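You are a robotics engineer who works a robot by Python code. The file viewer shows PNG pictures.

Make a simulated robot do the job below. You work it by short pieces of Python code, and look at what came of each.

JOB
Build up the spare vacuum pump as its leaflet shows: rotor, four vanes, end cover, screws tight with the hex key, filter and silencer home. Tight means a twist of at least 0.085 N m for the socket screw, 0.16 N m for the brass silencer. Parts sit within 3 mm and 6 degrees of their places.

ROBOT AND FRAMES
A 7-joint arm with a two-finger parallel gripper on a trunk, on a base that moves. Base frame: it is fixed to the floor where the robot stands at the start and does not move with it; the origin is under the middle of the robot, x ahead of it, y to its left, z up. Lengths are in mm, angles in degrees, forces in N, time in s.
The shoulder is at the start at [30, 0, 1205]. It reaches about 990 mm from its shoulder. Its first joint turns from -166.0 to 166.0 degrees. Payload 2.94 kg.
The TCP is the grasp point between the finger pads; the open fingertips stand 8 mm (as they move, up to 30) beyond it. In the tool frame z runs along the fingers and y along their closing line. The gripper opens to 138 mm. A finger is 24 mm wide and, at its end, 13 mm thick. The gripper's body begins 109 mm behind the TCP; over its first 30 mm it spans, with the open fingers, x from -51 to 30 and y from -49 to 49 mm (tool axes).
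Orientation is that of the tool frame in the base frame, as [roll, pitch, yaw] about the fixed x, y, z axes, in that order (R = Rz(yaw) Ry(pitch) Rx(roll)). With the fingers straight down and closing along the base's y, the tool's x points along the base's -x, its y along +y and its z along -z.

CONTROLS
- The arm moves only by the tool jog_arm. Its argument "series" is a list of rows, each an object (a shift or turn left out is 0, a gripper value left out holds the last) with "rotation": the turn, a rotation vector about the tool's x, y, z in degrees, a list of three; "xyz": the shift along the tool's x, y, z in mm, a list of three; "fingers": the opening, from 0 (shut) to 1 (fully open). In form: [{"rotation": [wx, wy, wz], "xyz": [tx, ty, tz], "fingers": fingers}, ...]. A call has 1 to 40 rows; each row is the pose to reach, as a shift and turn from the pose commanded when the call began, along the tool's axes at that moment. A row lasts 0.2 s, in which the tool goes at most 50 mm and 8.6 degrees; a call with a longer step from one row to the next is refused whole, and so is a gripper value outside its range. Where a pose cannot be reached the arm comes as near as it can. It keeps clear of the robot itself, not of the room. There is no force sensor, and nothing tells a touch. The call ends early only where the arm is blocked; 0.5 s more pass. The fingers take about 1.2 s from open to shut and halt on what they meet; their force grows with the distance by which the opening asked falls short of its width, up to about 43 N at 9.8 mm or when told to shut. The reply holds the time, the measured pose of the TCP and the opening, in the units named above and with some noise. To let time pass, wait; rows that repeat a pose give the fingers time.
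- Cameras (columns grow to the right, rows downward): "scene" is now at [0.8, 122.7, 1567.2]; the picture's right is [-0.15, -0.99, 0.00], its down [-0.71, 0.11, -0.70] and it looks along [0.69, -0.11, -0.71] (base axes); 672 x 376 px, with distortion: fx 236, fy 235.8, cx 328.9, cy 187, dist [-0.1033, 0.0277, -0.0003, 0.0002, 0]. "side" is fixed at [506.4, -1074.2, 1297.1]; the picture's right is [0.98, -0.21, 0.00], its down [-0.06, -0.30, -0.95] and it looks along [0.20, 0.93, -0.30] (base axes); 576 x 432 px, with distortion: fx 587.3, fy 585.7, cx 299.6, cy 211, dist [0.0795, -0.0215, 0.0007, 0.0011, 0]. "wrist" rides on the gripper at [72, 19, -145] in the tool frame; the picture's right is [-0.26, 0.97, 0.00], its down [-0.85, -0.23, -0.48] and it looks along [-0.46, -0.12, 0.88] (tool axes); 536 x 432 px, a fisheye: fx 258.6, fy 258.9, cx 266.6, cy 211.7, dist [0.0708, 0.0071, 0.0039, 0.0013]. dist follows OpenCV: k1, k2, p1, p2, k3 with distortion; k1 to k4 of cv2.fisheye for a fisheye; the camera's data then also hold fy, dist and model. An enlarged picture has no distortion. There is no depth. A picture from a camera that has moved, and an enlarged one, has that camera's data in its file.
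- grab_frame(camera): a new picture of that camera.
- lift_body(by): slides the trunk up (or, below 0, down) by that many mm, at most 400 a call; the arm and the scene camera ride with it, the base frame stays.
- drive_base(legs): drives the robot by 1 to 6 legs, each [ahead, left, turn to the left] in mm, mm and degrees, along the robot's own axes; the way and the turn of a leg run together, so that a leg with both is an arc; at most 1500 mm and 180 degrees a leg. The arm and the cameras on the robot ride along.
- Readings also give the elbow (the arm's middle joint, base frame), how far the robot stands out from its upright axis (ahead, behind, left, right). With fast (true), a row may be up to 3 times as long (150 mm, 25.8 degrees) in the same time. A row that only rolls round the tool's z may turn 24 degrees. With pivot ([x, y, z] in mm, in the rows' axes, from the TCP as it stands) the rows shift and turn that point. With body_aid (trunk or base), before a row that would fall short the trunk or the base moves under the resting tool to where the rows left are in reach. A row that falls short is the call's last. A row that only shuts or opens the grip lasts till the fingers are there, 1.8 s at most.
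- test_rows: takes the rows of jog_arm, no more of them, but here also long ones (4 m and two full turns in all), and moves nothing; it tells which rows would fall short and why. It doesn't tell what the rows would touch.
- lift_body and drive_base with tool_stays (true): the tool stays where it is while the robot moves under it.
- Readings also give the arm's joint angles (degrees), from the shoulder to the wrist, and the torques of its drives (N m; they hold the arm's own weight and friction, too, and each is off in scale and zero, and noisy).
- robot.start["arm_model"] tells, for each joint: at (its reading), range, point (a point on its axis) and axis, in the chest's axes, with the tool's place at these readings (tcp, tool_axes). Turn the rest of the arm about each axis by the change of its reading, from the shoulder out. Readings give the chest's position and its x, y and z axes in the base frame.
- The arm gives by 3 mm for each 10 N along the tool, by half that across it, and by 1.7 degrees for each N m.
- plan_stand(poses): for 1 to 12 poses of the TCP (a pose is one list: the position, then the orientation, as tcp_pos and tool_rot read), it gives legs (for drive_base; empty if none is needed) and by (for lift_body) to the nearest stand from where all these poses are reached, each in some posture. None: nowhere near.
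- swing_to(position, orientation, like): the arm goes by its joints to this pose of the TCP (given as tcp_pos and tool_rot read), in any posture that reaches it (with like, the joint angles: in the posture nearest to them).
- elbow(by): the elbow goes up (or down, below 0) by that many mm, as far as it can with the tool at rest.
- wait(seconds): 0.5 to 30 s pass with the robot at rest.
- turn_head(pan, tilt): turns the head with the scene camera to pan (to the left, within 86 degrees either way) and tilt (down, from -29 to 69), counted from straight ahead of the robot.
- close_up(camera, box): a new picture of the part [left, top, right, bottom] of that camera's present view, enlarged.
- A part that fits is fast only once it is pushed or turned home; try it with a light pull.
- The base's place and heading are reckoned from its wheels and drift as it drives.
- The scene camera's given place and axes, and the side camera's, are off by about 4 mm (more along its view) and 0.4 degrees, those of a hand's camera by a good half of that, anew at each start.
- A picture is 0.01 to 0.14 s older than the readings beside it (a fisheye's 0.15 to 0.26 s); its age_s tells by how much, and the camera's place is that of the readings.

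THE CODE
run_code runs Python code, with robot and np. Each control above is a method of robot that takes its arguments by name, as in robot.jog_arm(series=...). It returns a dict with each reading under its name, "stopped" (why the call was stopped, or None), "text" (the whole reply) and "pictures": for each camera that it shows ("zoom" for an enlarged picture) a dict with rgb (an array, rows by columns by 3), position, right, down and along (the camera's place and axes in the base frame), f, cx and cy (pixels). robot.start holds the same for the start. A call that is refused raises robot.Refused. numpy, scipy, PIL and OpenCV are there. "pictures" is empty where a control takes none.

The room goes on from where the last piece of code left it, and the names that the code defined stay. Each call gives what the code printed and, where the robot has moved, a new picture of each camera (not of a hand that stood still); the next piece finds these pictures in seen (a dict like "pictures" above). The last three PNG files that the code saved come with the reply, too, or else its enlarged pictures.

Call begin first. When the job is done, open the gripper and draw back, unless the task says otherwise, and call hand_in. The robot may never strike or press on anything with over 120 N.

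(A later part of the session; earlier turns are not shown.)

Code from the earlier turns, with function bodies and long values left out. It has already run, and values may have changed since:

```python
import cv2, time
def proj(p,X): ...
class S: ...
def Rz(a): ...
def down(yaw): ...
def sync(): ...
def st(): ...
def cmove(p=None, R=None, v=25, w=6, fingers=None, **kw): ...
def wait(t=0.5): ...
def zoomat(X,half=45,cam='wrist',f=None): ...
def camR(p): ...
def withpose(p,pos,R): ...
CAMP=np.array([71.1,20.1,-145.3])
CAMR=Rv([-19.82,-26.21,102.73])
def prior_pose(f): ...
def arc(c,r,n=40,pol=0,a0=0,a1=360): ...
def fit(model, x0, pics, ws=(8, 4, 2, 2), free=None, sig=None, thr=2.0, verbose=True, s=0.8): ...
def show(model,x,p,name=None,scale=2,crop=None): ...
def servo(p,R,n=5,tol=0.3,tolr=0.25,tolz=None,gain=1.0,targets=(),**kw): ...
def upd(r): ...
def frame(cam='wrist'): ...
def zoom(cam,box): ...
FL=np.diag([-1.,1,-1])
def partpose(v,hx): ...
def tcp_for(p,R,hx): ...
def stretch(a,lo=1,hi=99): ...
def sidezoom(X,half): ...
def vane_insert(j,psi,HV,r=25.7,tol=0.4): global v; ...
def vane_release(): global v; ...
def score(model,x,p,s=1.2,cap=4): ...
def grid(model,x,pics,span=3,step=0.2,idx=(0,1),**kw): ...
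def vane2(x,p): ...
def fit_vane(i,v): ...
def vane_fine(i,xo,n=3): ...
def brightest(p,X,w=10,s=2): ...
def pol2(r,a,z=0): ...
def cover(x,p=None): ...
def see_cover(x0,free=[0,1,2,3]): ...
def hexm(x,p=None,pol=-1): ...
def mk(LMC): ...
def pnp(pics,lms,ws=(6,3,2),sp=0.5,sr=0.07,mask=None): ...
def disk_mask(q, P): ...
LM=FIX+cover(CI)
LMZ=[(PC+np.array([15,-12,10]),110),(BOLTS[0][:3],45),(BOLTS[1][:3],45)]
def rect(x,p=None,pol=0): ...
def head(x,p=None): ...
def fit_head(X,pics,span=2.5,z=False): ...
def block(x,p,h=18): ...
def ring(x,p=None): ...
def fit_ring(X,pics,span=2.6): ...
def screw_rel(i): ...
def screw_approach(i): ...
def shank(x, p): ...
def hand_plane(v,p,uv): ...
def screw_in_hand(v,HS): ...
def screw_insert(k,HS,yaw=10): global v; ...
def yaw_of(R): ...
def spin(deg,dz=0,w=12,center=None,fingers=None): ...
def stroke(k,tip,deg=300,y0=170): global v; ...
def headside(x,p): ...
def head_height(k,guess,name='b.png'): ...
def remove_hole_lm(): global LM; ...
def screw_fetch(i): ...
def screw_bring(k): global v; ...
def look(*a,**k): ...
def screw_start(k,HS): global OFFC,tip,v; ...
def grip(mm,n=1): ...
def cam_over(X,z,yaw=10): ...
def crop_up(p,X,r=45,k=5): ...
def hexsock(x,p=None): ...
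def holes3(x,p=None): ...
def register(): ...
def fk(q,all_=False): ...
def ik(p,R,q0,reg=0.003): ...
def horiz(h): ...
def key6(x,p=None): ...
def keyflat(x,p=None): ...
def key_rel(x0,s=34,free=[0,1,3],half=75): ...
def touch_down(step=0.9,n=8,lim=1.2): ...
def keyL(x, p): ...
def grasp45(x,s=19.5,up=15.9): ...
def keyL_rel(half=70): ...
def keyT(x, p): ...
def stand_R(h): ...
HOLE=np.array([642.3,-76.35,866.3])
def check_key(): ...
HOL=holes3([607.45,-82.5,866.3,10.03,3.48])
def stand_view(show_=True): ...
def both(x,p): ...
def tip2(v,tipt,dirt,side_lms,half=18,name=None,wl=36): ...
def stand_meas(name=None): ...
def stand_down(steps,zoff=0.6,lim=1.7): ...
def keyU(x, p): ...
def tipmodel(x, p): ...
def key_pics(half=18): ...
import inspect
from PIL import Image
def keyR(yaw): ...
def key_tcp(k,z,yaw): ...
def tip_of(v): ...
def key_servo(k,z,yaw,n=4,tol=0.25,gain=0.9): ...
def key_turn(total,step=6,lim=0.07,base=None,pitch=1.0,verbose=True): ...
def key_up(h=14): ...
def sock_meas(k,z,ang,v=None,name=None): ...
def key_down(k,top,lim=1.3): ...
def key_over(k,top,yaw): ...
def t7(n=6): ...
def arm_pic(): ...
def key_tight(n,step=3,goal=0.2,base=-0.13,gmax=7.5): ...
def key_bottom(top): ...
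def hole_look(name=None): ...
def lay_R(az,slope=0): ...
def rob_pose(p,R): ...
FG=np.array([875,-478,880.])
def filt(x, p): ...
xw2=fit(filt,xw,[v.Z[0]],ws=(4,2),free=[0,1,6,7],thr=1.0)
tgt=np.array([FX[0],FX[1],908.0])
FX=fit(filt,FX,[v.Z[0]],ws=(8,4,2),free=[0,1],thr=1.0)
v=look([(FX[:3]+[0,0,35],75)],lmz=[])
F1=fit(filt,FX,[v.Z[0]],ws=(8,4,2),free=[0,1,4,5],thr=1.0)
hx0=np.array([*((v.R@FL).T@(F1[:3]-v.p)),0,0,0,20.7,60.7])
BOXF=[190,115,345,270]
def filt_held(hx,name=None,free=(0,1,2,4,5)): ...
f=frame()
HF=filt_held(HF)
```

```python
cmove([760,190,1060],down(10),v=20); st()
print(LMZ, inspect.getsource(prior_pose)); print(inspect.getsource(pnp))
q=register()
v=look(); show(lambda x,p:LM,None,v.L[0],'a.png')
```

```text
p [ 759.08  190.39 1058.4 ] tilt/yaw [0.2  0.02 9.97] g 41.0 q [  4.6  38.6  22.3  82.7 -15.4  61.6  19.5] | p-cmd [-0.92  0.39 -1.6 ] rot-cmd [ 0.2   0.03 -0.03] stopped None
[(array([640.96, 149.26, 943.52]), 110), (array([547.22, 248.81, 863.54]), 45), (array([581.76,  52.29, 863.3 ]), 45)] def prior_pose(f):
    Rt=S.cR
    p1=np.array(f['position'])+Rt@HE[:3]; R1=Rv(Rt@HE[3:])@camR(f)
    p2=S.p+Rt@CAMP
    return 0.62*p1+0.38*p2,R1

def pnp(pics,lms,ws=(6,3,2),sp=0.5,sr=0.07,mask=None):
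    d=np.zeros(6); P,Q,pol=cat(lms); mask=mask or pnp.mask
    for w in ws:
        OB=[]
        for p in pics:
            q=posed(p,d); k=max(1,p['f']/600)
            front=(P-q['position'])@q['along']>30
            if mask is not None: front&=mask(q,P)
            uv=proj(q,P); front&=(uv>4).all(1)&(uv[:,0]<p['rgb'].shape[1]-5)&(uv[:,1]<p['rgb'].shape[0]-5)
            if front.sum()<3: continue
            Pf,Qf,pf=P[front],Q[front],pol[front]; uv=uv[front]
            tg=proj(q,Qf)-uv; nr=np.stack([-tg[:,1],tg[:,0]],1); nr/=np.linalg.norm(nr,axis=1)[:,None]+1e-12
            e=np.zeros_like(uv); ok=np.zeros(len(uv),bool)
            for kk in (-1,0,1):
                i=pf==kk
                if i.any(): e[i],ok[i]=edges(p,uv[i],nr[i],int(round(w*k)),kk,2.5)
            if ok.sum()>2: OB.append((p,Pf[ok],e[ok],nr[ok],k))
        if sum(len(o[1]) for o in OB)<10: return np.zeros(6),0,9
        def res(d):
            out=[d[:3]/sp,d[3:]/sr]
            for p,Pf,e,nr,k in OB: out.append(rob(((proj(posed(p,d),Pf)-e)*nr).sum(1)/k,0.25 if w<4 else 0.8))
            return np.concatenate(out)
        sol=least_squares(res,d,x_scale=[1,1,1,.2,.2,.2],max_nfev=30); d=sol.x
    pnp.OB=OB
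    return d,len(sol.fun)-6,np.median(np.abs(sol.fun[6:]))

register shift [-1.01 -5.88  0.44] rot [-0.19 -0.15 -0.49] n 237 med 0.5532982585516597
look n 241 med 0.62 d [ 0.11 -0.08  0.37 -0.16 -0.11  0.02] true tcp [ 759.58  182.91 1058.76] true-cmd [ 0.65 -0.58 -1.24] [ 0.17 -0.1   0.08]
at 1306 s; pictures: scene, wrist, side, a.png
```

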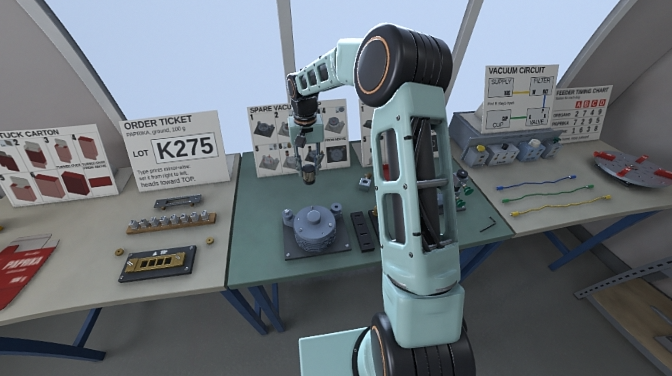

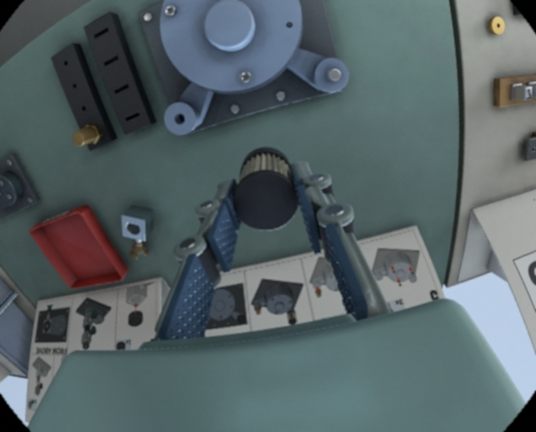

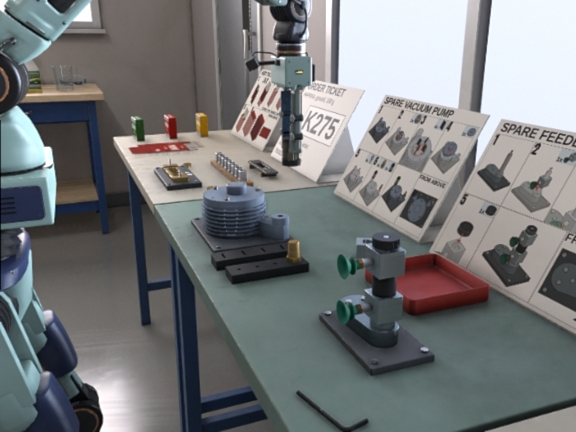

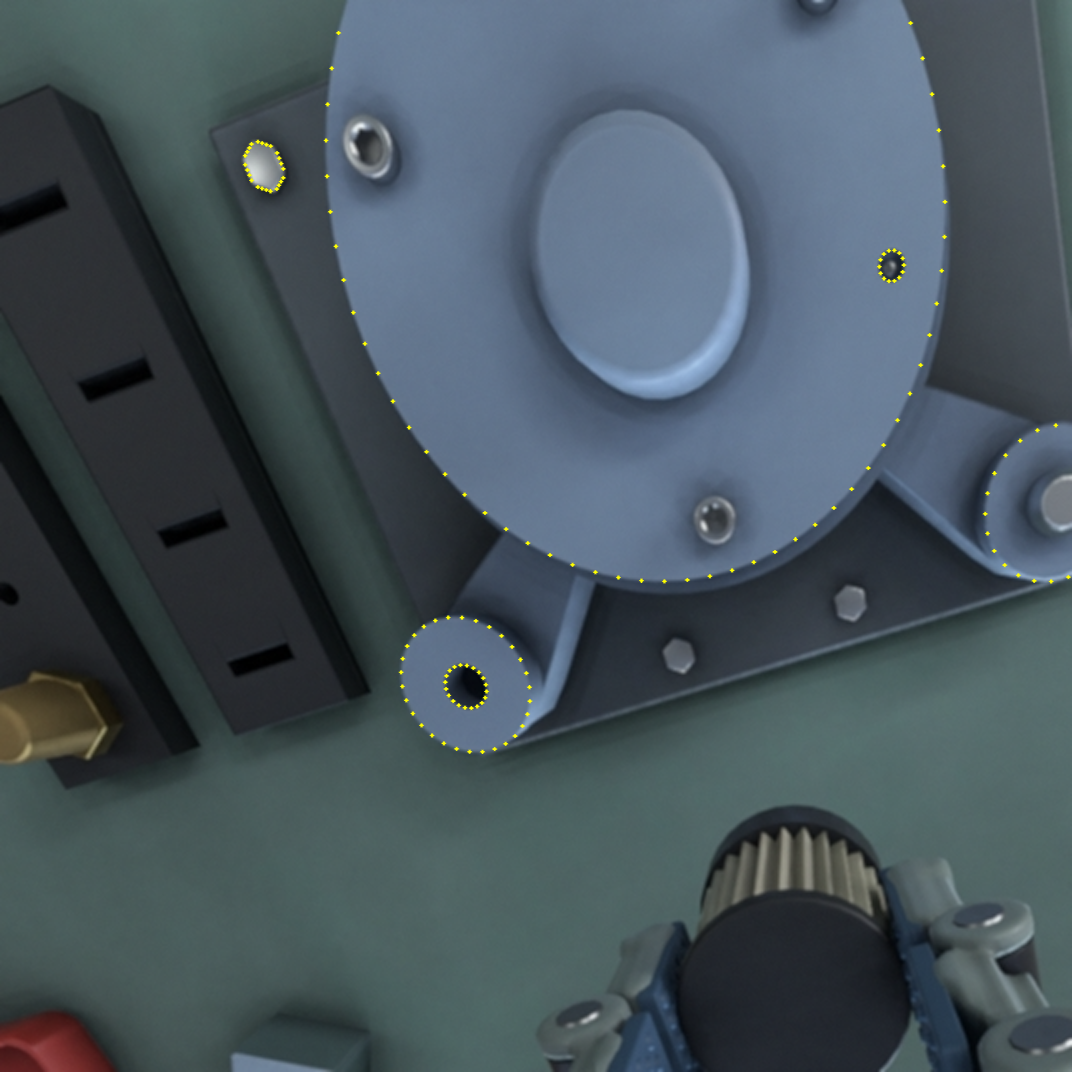

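```python
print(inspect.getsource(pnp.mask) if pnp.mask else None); print([(len(l[0]),np.round(l[0].mean(0),1)) for l in LM])
INL=np.array([685.4,262.0,908.0])
cmove(INL+pol2(22,59.5,115),down(59.5),v=15,w=6); st()
v=look([(INL+[0,0,8],30)])
def spig(x,p):
    t=np.array(x[:3]); c=np.array(p['position'])-t; a=np.degrees(np.arctan2(c[1],c[0]))
    return [arc(t,x[3],40,0),arc(t+[0,0,x[5]],x[4],24,0),arc(t,x[6],12,0,a-60,a+60)]
XI=fit(spig,[*INL,19,6.0,12.2,7],[v.Z[0]],ws=(6,3,2),free=[0,1,3,4,5,6],thr=1.0)
show(spig,XI,v.Z[0],'a.png')
sc=zoomat(INL+[0,0,20],28,'scene'); Image.fromarray(cv2.resize(sc['rgb'],None,fx=2,fy=2,interpolation=cv2.INTER_CUBIC)).save('b.png')
```

```text
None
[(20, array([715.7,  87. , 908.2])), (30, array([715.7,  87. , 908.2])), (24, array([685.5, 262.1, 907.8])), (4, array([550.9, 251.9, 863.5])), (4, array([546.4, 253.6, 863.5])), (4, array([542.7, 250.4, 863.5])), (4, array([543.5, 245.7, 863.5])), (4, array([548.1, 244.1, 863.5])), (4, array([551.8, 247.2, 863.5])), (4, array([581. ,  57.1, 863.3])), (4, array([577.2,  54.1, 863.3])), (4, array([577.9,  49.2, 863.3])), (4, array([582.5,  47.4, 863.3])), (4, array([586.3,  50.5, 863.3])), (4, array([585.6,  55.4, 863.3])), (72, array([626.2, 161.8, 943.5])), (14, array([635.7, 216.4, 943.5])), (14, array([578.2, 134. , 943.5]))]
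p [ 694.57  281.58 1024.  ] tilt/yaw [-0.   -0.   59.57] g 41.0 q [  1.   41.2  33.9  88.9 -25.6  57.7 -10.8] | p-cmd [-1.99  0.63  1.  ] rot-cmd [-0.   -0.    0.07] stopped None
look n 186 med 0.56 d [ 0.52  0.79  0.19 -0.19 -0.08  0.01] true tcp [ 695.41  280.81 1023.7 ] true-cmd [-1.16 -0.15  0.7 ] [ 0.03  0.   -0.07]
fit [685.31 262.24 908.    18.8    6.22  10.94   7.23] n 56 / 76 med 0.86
at 1309 s; pictures: scene, wrist, side, a.png, b.png
```

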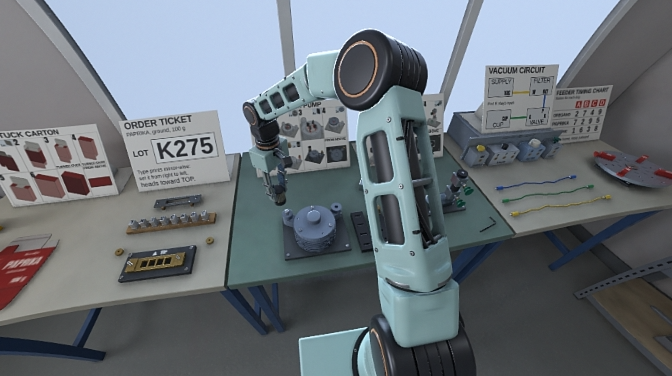

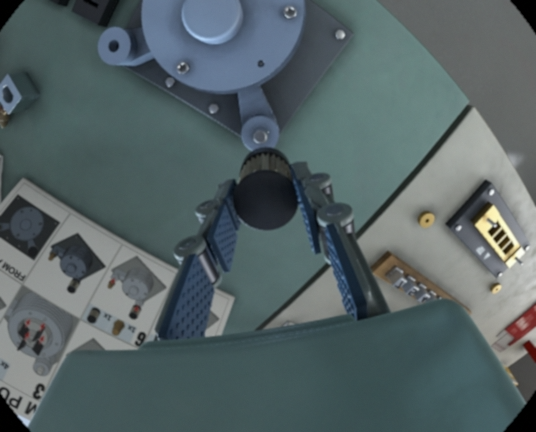

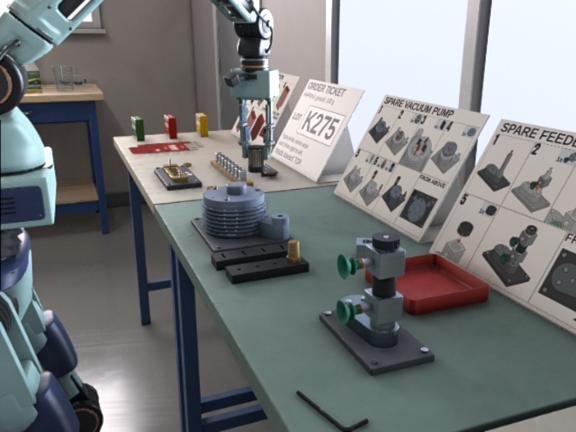

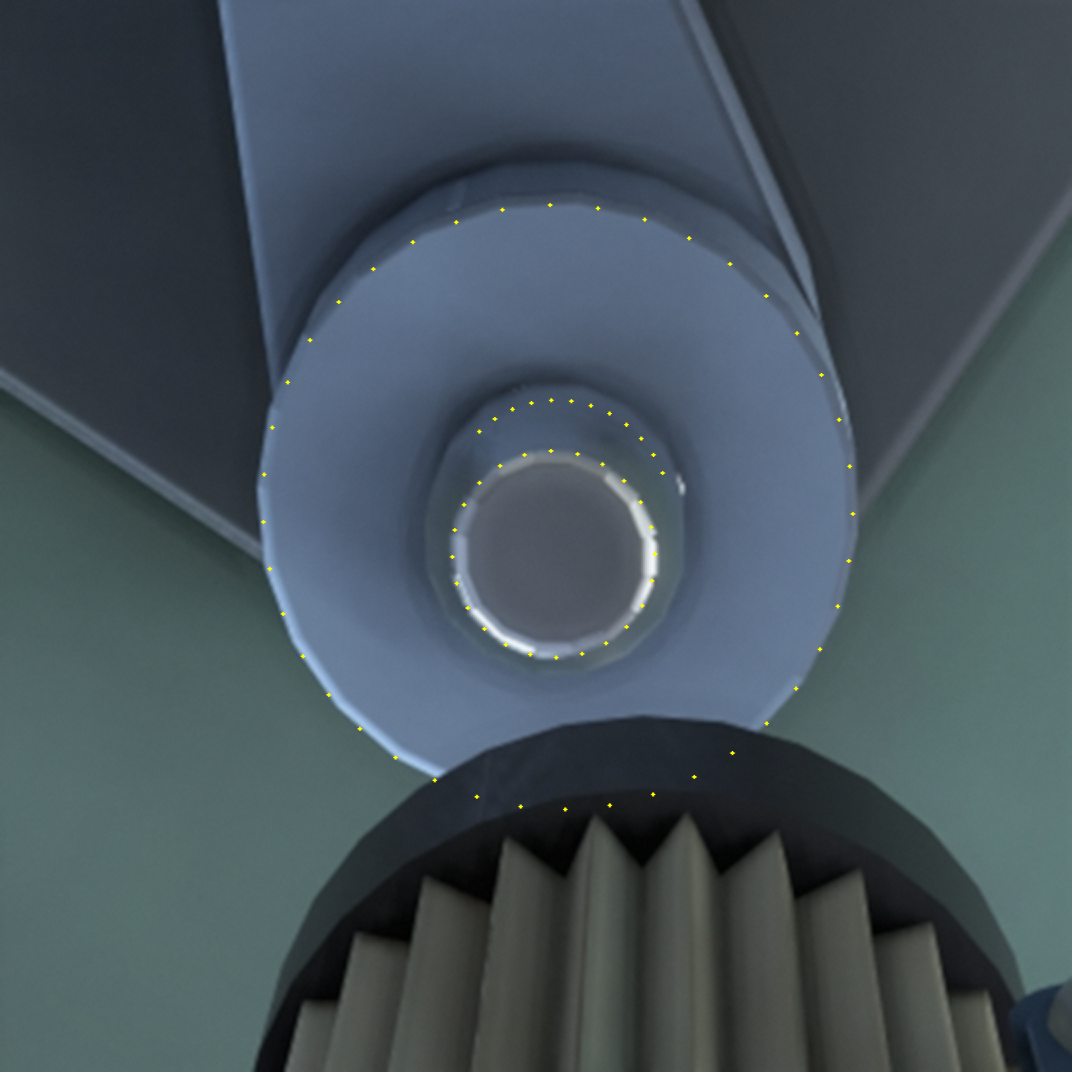

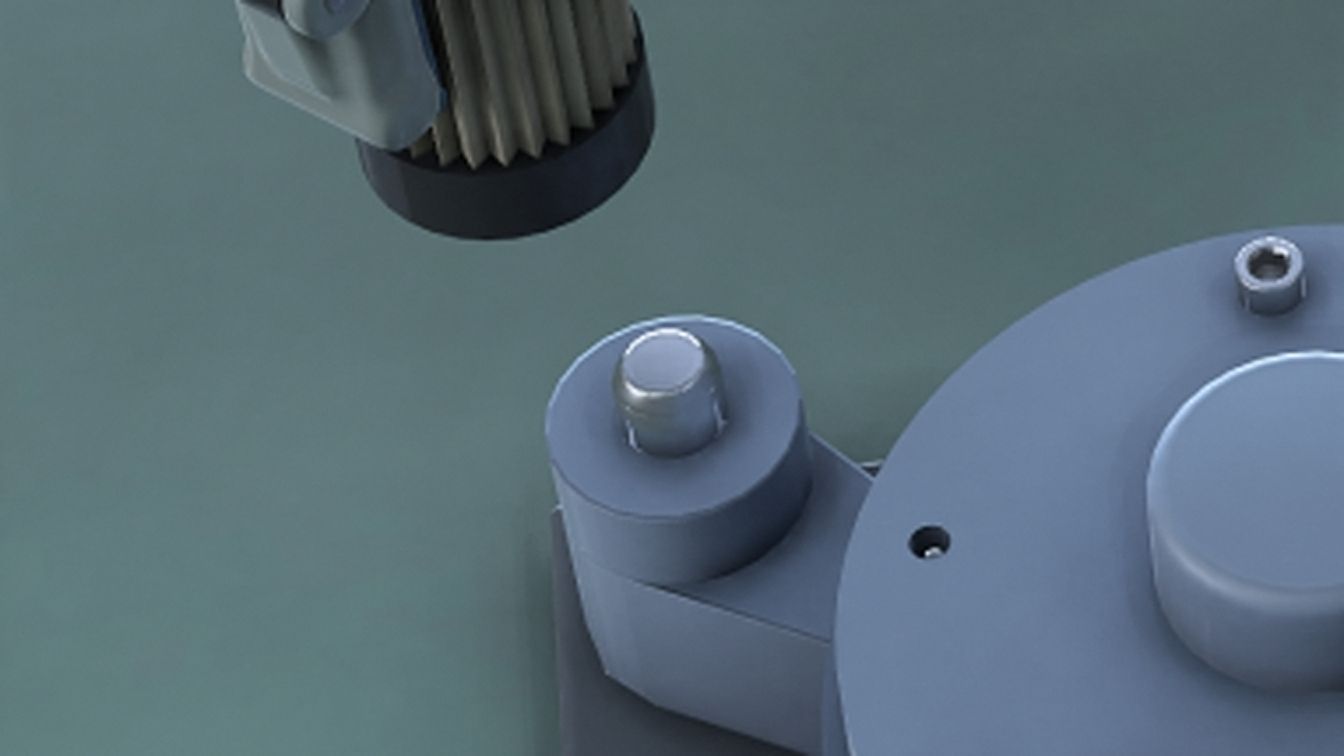

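```python
INL=np.array([685.35,262.12,908.0])
FULL=frame()
POLY=np.array([(120,432),(150,330),(170,235),(195,195),(232,172),(240,150),(265,142),(292,152),(312,158),(338,175),(360,205),(395,310),(460,295),(536,400),(536,432)],np.float32)
def handmask(q,P):
    uv=proj(withpose(FULL,q['position'],camR(q)),P)
    return np.array([cv2.pointPolygonTest(POLY,(float(u),float(w)),False)<0 for u,w in uv])
pnp.mask=handmask
LMF=[l for i,l in enumerate(LM) if i!=2]
HF=filt_held(HF)
p,R=tcp_for(INL+[0,0,30],Rz(15),HF)
cmove(p+[0,0,15],R,v=12,w=6); cmove(p,R,v=8)
p,R=tcp_for(INL+[0,0,20],Rz(15),HF)
v=look(lms=LMF); cmove(S.cp+(p-v.p),v=5)
v=servo(p,R,n=4,tol=0.35,tolr=0.4,gain=0.8,lms=LMF)
print(partpose(v,HF)[0]-INL)
show(lambda x,p:LMF,None,v.L[0],'a.png')
sc=zoomat(INL+[0,0,25],28,'scene'); Image.fromarray(cv2.resize(sc['rgb'],None,fx=2,fy=2,interpolation=cv2.INTER_CUBIC)).save('b.png')
```

```text
fit [ -0.78  -0.01 -61.12   0.    -0.19   0.05  20.7   60.7 ] n 85 / 90 med 0.58
look n 191 med 0.72 d [-0.15  0.54 -0.52 -0.03 -0.03  0.07] true tcp [686.07 262.73 998.94] true-cmd [-0.04  0.61 -0.18] [-0.03  0.27  0.38]
 servo 0 e [0.9  0.6  0.38] er [ 0.07 -0.31 -0.37] n 193 med 0.72 cmd-tgt [ 0.04 -0.61  0.18]
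 servo 1 e [0.08 0.64 0.41] er [0.07 0.2  0.14] n 190 med 0.65 cmd-tgt [ 0.76 -0.13  0.48]
 servo 2 e [ 0.04 -0.36 -0.94] er [0.03 0.24 0.13] n 191 med 0.68 cmd-tgt [0.82 0.38 0.81]
 servo 3 e [-0.13 -0.42  0.31] er [ 0.06 -0.29  0.12] n 191 med 0.71 cmd-tgt [0.85 0.09 0.06]
 servo 4 e [ 0.    0.75 -0.19] er [-0.26 -0.01 -0.21] n 191 med 0.67 cmd-tgt [ 0.75 -0.24  0.31]
[-0.01 -0.47 20.19]
at 1318 s; pictures: scene, wrist, side, a.png, b.png
```

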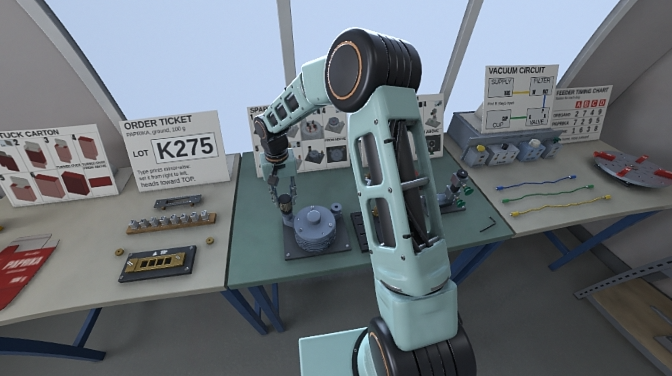

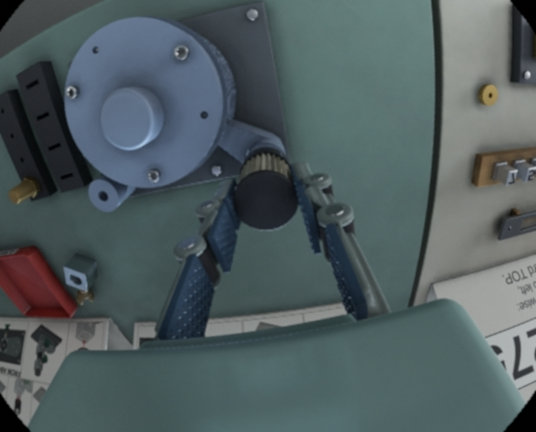

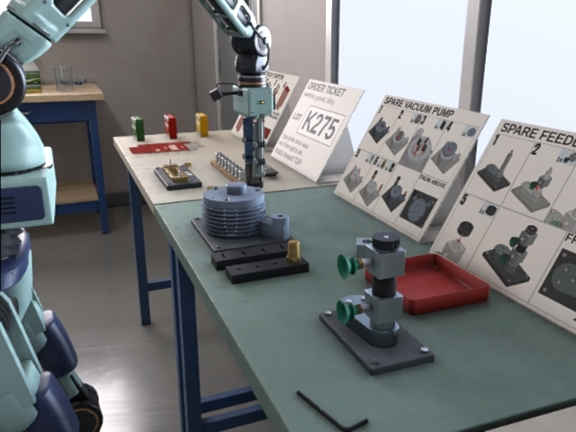

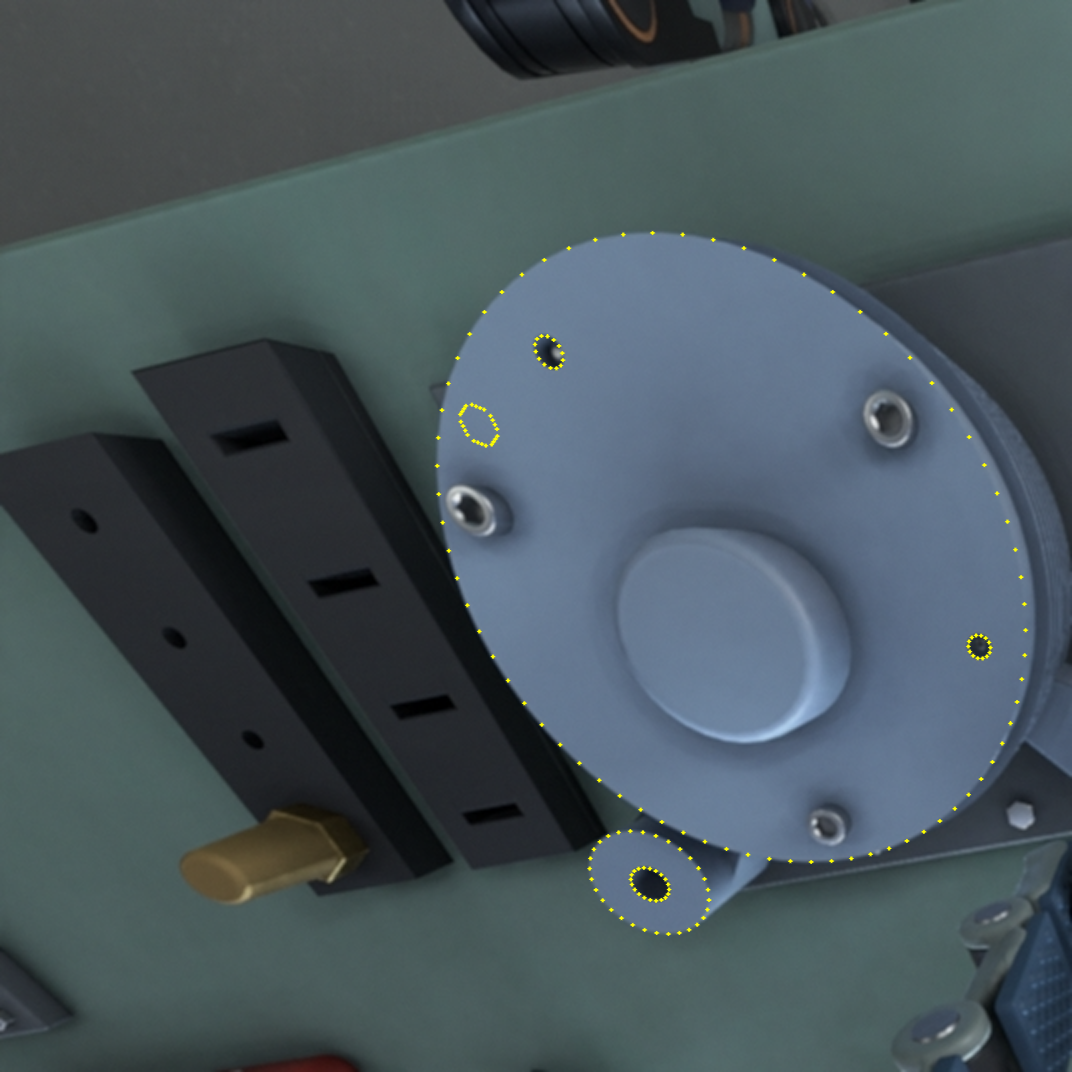

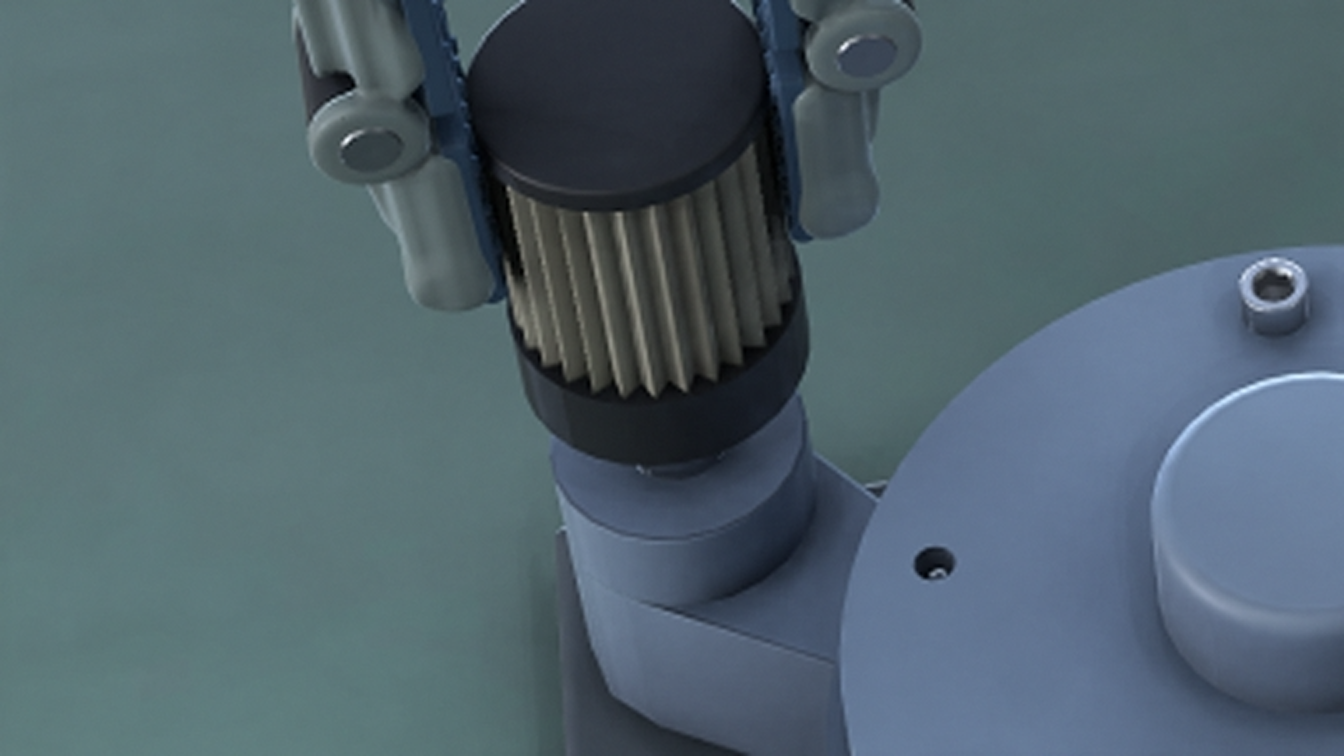

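```python
wait(0.5); TQ0=S.tq.copy(); v=look(lms=LMF,quiet=True); E0=v.p[2]-S.cp[2]
def filt_step(dz):
    global HF
    ok=cmove(S.cp+[0,0,-dz],v=2); v=look(lms=LMF,quiet=True)
    z=zoom('wrist',BOXF); F=np.diag([-1.,1,-1]); h=fit(filt,HF,[withpose(z,F@CAMP,F@CAMR)],ws=(8,4,2),free=[0,1,2,4,5],thr=1.0,verbose=False)
    pp,RR_=partpose(v,h); lag=v.p[2]-S.cp[2]-E0
    print('filter-inlet',pp-INL,'lean',RR_[:2,2]*57.3,'in hand z %.2f'%h[2],'lag %.2f'%lag,'dtq',(S.tq-TQ0)[[1,3,5]],'g',S.g,'' if ok else 'STOP')
    return (pp-INL),lag,h
cmove(S.cp+[0,0.3,0],v=2)
for i in range(11):
    d,lag,h=filt_step(2)
    if lag>3 or d[2]<0.5: break
sc=zoomat(INL+[0,0,25],28,'scene'); Image.fromarray(cv2.resize(sc['rgb'],None,fx=2,fy=2,interpolation=cv2.INTER_CUBIC)).save('b.png')
```

```text
filter-inlet [ 0.06 -0.45 17.62] lean [ 0.04 -0.6 ] in hand z -61.53 lag -0.22 dtq [-0.17  0.1  -0.01] g 41.0 
filter-inlet [ 0.08  0.08 16.07] lean [ 0.02 -0.57] in hand z -61.52 lag 0.24 dtq [-0.16  0.1  -0.02] g 41.0 
filter-inlet [ 0.77  0.64 14.63] lean [ 0.04 -0.55] in hand z -61.48 lag 0.75 dtq [-0.11  0.17  0.  ] g 41.0 
filter-inlet [ 0.39  0.39 12.27] lean [ 0.13 -0.39] in hand z -61.50 lag 0.41 dtq [ 0.1  -0.29 -0.31] g 41.0 
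filter-inlet [-1.25 -0.47 10.82] lean [1.12 0.27] in hand z -61.29 lag 0.74 dtq [ 0.   -0.8  -1.01] g 41.0 
filter-inlet [-1.04 -0.37 10.13] lean [ 1.22 -0.02] in hand z -61.49 lag 2.26 dtq [-0.14 -0.76 -0.85] g 41.0 
filter-inlet [-0.87 -0.16  8.92] lean [ 1.68 -0.14] in hand z -61.61 lag 3.16 dtq [ 1.11  0.12 -0.75] g 41.0
at 1327 s; pictures: scene, wrist, side, b.png
```

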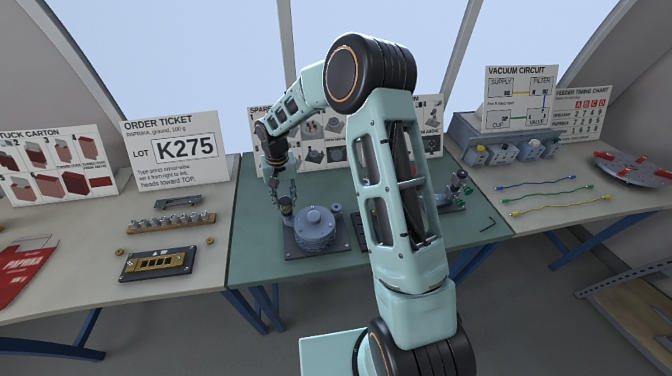

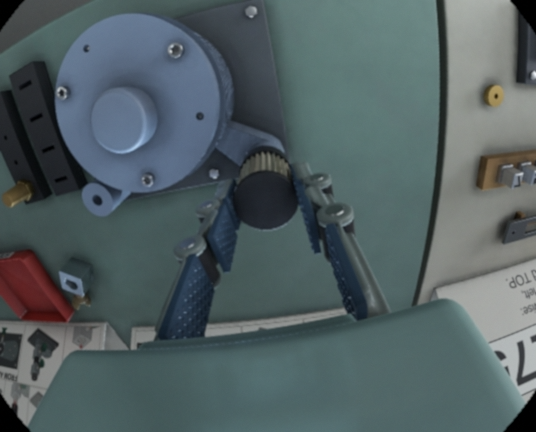

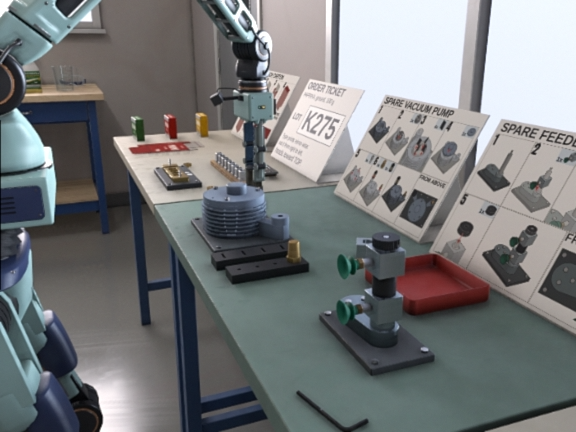

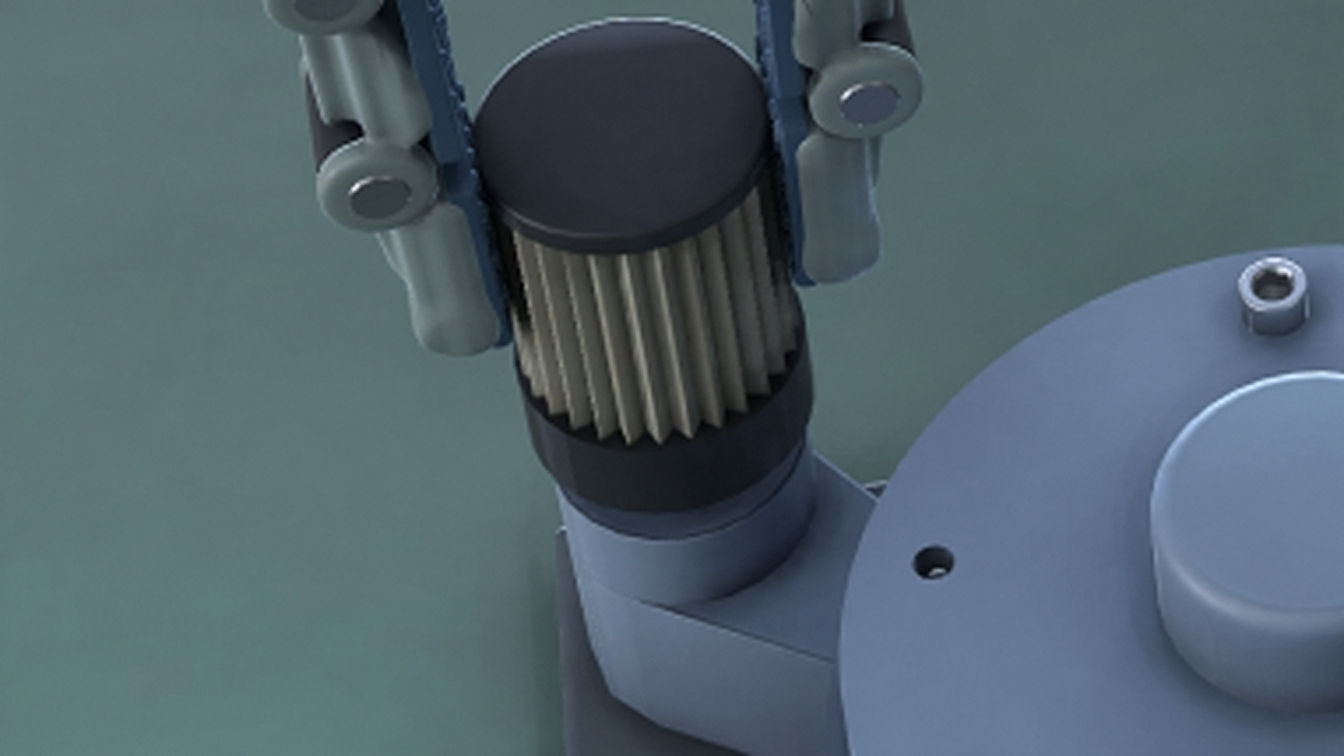

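```python
cmove(S.cp+[-1.3,-0.2,0],v=2)
for i in range(10):
    d,lag,h=filt_step(1.5)
    if lag>8 or d[2]<0.4: break
sc=zoomat(INL+[0,0,25],28,'scene'); Image.fromarray(cv2.resize(sc['rgb'],None,fx=2,fy=2,interpolation=cv2.INTER_CUBIC)).save('b.png')
```

```text
filter-inlet [-0.87 -0.22  8.38] lean [ 1.55 -0.06] in hand z -61.67 lag 4.19 dtq [ 2.25  1.26 -0.42] g 41.0 
filter-inlet [-0.85 -0.23  6.  ] lean [ 1.46 -0.09] in hand z -61.66 lag 3.30 dtq [ 3.53  2.07 -0.41] g 41.0 
filter-inlet [-0.85 -0.2   5.39] lean [ 1.34 -0.02] in hand z -61.65 lag 4.20 dtq [ 5.09  3.16 -0.12] g 41.0 
filter-inlet [-0.85 -0.23  5.03] lean [ 1.23 -0.12] in hand z -61.63 lag 5.32 dtq [ 6.18  4.01 -0.13] g 41.0 
filter-inlet [-0.85 -0.21  4.12] lean [ 1.4  -0.13] in hand z -61.65 lag 5.92 dtq [ 7.58  3.87 -0.64] g 41.0 
filter-inlet [-0.91 -0.15  1.19] lean [ 1.48 -0.19] in hand z -61.65 lag 4.49 dtq [ 5.2   2.95 -0.56] g 41.0 
filter-inlet [-0.91 -0.16  0.92] lean [ 1.43 -0.12] in hand z -61.65 lag 5.71 dtq [ 6.4   3.25 -0.55] g 41.0 
filter-inlet [-0.94 -0.19  0.79] lean [ 1.1  -0.11] in hand z -61.62 lag 7.07 dtq [ 9.33  5.04 -0.47] g 41.0 
filter-inlet [-0.96 -0.15  0.77] lean [ 1.13 -0.11] in hand z -61.63 lag 8.56 dtq [10.69  5.16 -0.86] g 41.0
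at 1335 s; pictures: scene, wrist, side, b.png
```

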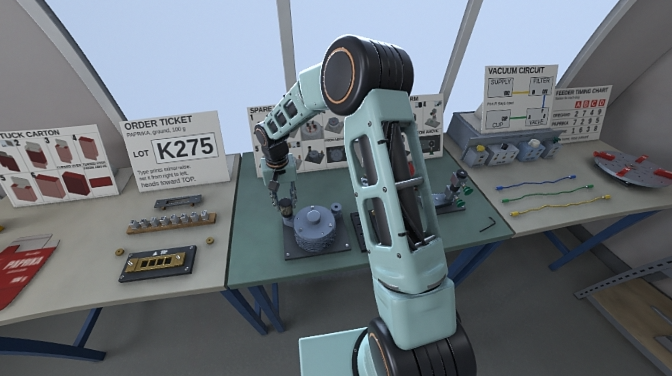

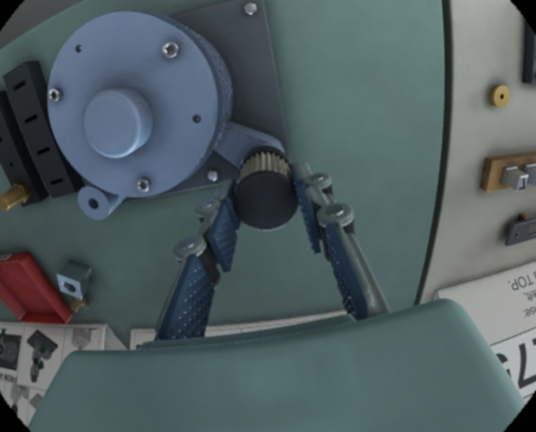

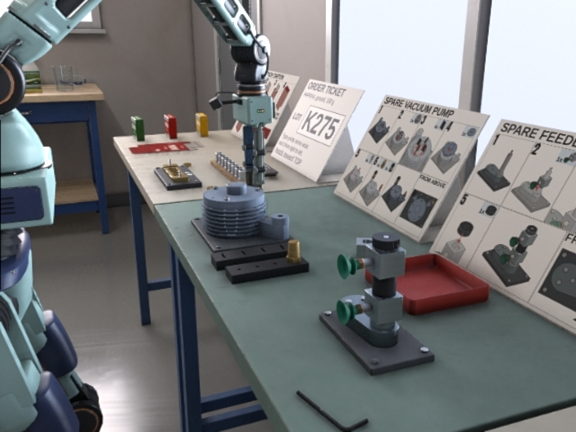

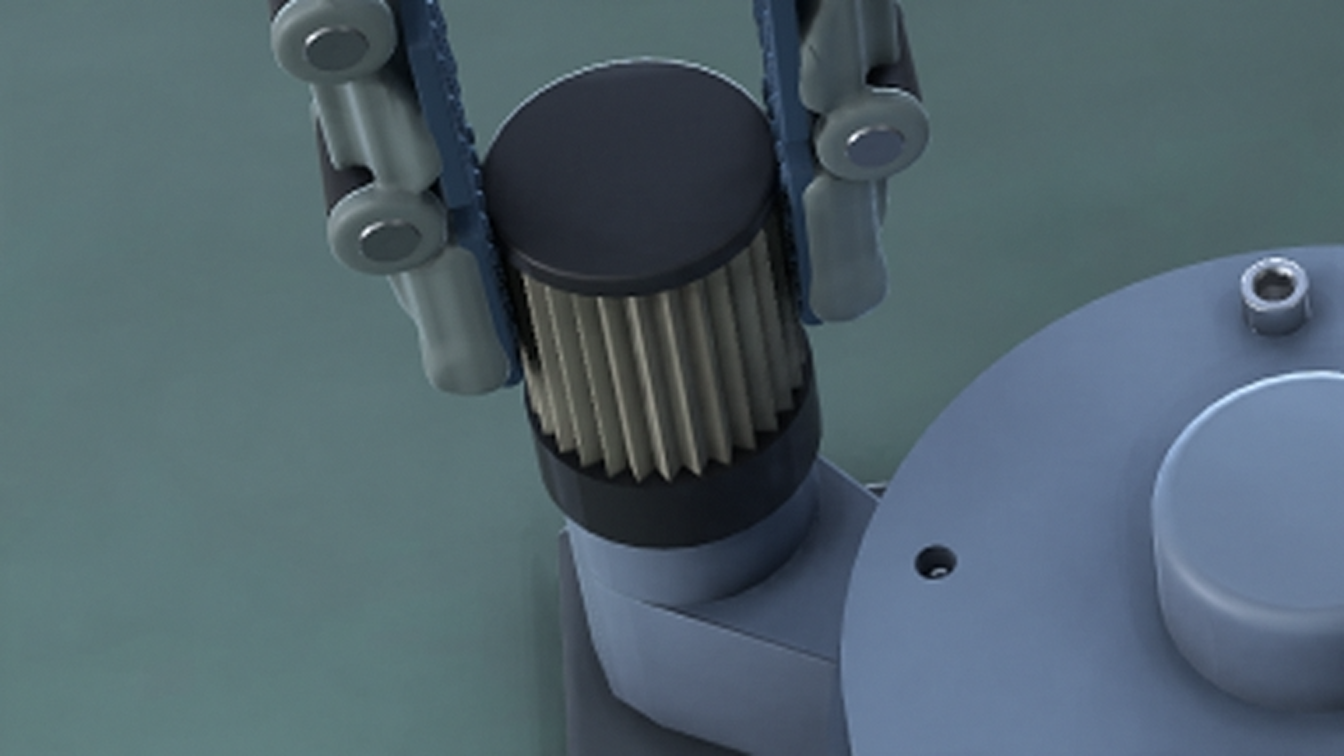

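```python
cmove(S.cp+[-0.8,0,0],v=2)
d,lag,h=filt_step(1.3); d,lag,h=filt_step(1.2)
print('unload'); d,lag,h=filt_step(-lag+1); d,lag,h=filt_step(-1.2); d,lag,h=filt_step(-1.0); d,lag,h=filt_step(-0.8)
```

```text
filter-inlet [-0.84 -0.26  0.38] lean [ 0.23 -0.04] in hand z -61.53 lag 9.37 dtq [13.47  6.78 -0.55] g 41.0 
filter-inlet [-0.87 -0.24  0.41] lean [ 0.23 -0.01] in hand z -61.52 lag 10.58 dtq [13.64  6.8  -0.74] g 41.0 
unload
filter-inlet [-0.9  -0.14  0.53] lean [ 0.16 -0.14] in hand z -61.44 lag 1.03 dtq [3.31 1.81 0.09] g 41.0 
filter-inlet [-0.85 -0.22  0.48] lean [ 0.13 -0.09] in hand z -61.48 lag -0.17 dtq [1.24 1.78 0.7 ] g 41.0 
filter-inlet [-0.84 -0.22  0.5 ] lean [ 0.07 -0.09] in hand z -61.45 lag -1.19 dtq [-0.32  1.57  0.79] g 41.0 
filter-inlet [-0.83 -0.17  0.51] lean [ 0.03 -0.18] in hand z -61.46 lag -1.96 dtq [-1.57  0.94  0.85] g 41.0
at 1342 s; pictures: scene, wrist, side, 3828_zoom.png, 3829_zoom.png, 3830_zoom.png
```

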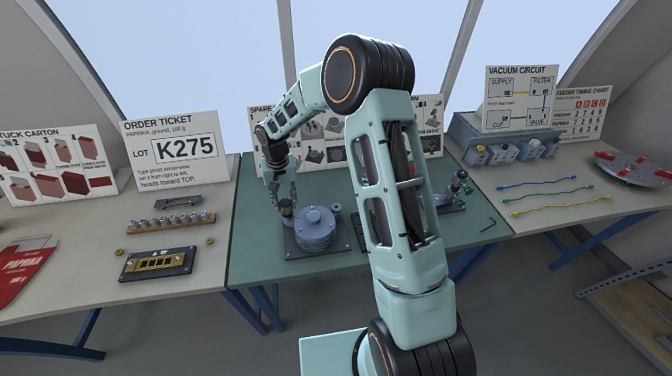

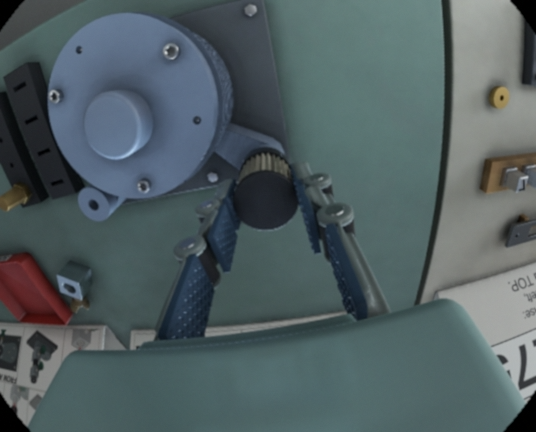

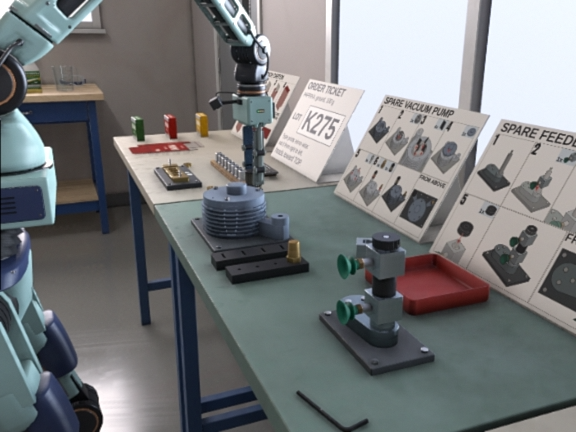

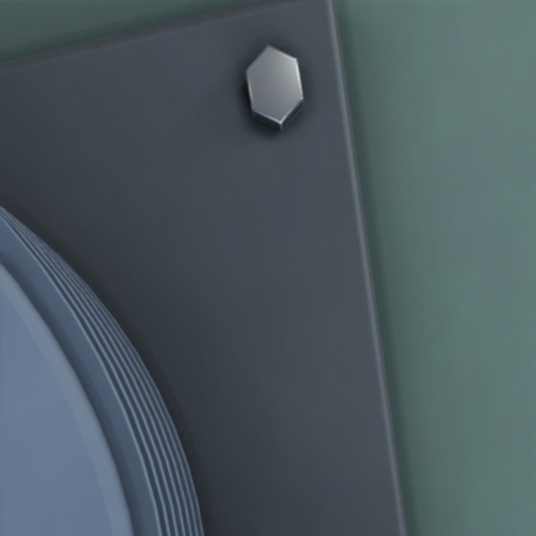

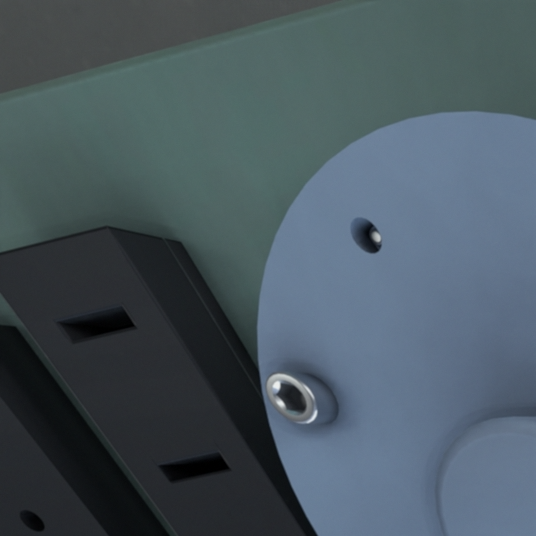

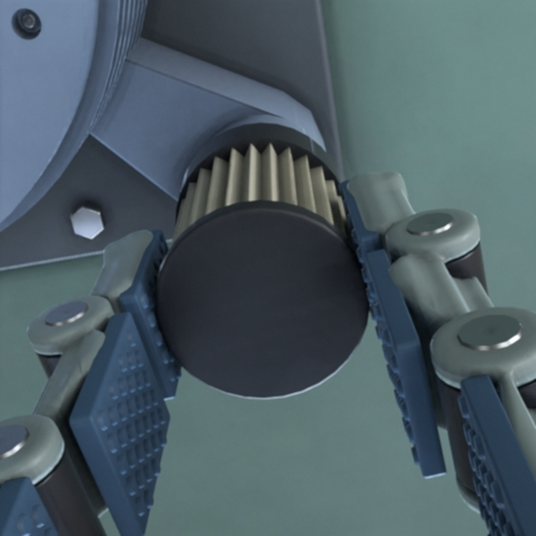

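```python
d,lag,h=filt_step(4.5); d,lag,h=filt_step(-2)
grip(46); grip(54); wait(0.5)
cmove(S.cp+[0,0,75],v=10); st()
pnp.mask=None
v=look([(INL+[0,0,35],60)],lms=LMF); FX=fit(filt,[*INL,0,0,0,20.7,60.7],[v.Z[0]],ws=(8,4,2),free=[0,1,2,4,5],thr=1.0); show(filt,FX,v.Z[0],'a.png')
SIL=np.array([714.6,-63.4,866.3])
cmove([700,100,1050],v=20); cmove(SIL+[5,0,110],down(10),v=20); st()
v=look([(SIL+[0,0,20],35)],lmz=[(HOLE,70)],lms=HOL); zs=sidezoom(SIL+[0,0,18],22)
Image.fromarray(cv2.resize(v.Z[0]['rgb'],None,fx=2,fy=2,interpolation=cv2.INTER_CUBIC)).save('b.png'); Image.fromarray(cv2.resize(zs['rgb'],None,fx=2,fy=2,interpolation=cv2.INTER_CUBIC)).save('c.png')
```

```text
filter-inlet [-0.88 -0.24  0.54] lean [-0.13 -0.1 ] in hand z -61.43 lag 2.52 dtq [4.95 4.08 0.35] g 41.0 
filter-inlet [-0.92 -0.29  0.56] lean [0.06 0.06] in hand z -61.39 lag 0.51 dtq [ 2.21  1.73 -0.12] g 41.0 
p [ 684.16  261.79 1046.5 ] tilt/yaw [ 0.31 -0.06 15.27] g 54.5 q [ -2.8  34.4  24.9  92.9 -16.3  56.2  26.3] | p-cmd [-0.59 -0.18  1.99] rot-cmd [-0.06  0.11  0.26] stopped None
look n 262 med 0.55 d [-0.03  0.33  0.66 -0.08 -0.09  0.03] true tcp [ 684.06  261.24 1046.12] true-cmd [-0.69 -0.74  1.61] [-0.18  0.05  0.2 ]
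fit [684.36 261.91 909.43   0.     0.15  -0.1   20.7   60.7 ] n 77 / 90 med 0.90
p [718.2 -64.1 978.6] tilt/yaw [ 0.02 -0.2  10.17] g 54.5 q [ 30.1  36.2  18.4 101.8 -15.4  44.4  -5.7] | p-cmd [-1.4 -0.7  2.3] rot-cmd [ 0.04 -0.2   0.17] stopped None
look n 57 med 0.30 d [-0.24 -1.17  0.21 -0.11  0.03  0.07] true tcp [718.87 -65.43 977.87] true-cmd [-0.73 -2.03  1.57] [-0.25 -0.05  0.25]
at 1354 s; pictures: scene, wrist, side, a.png, b.png, c.png
```

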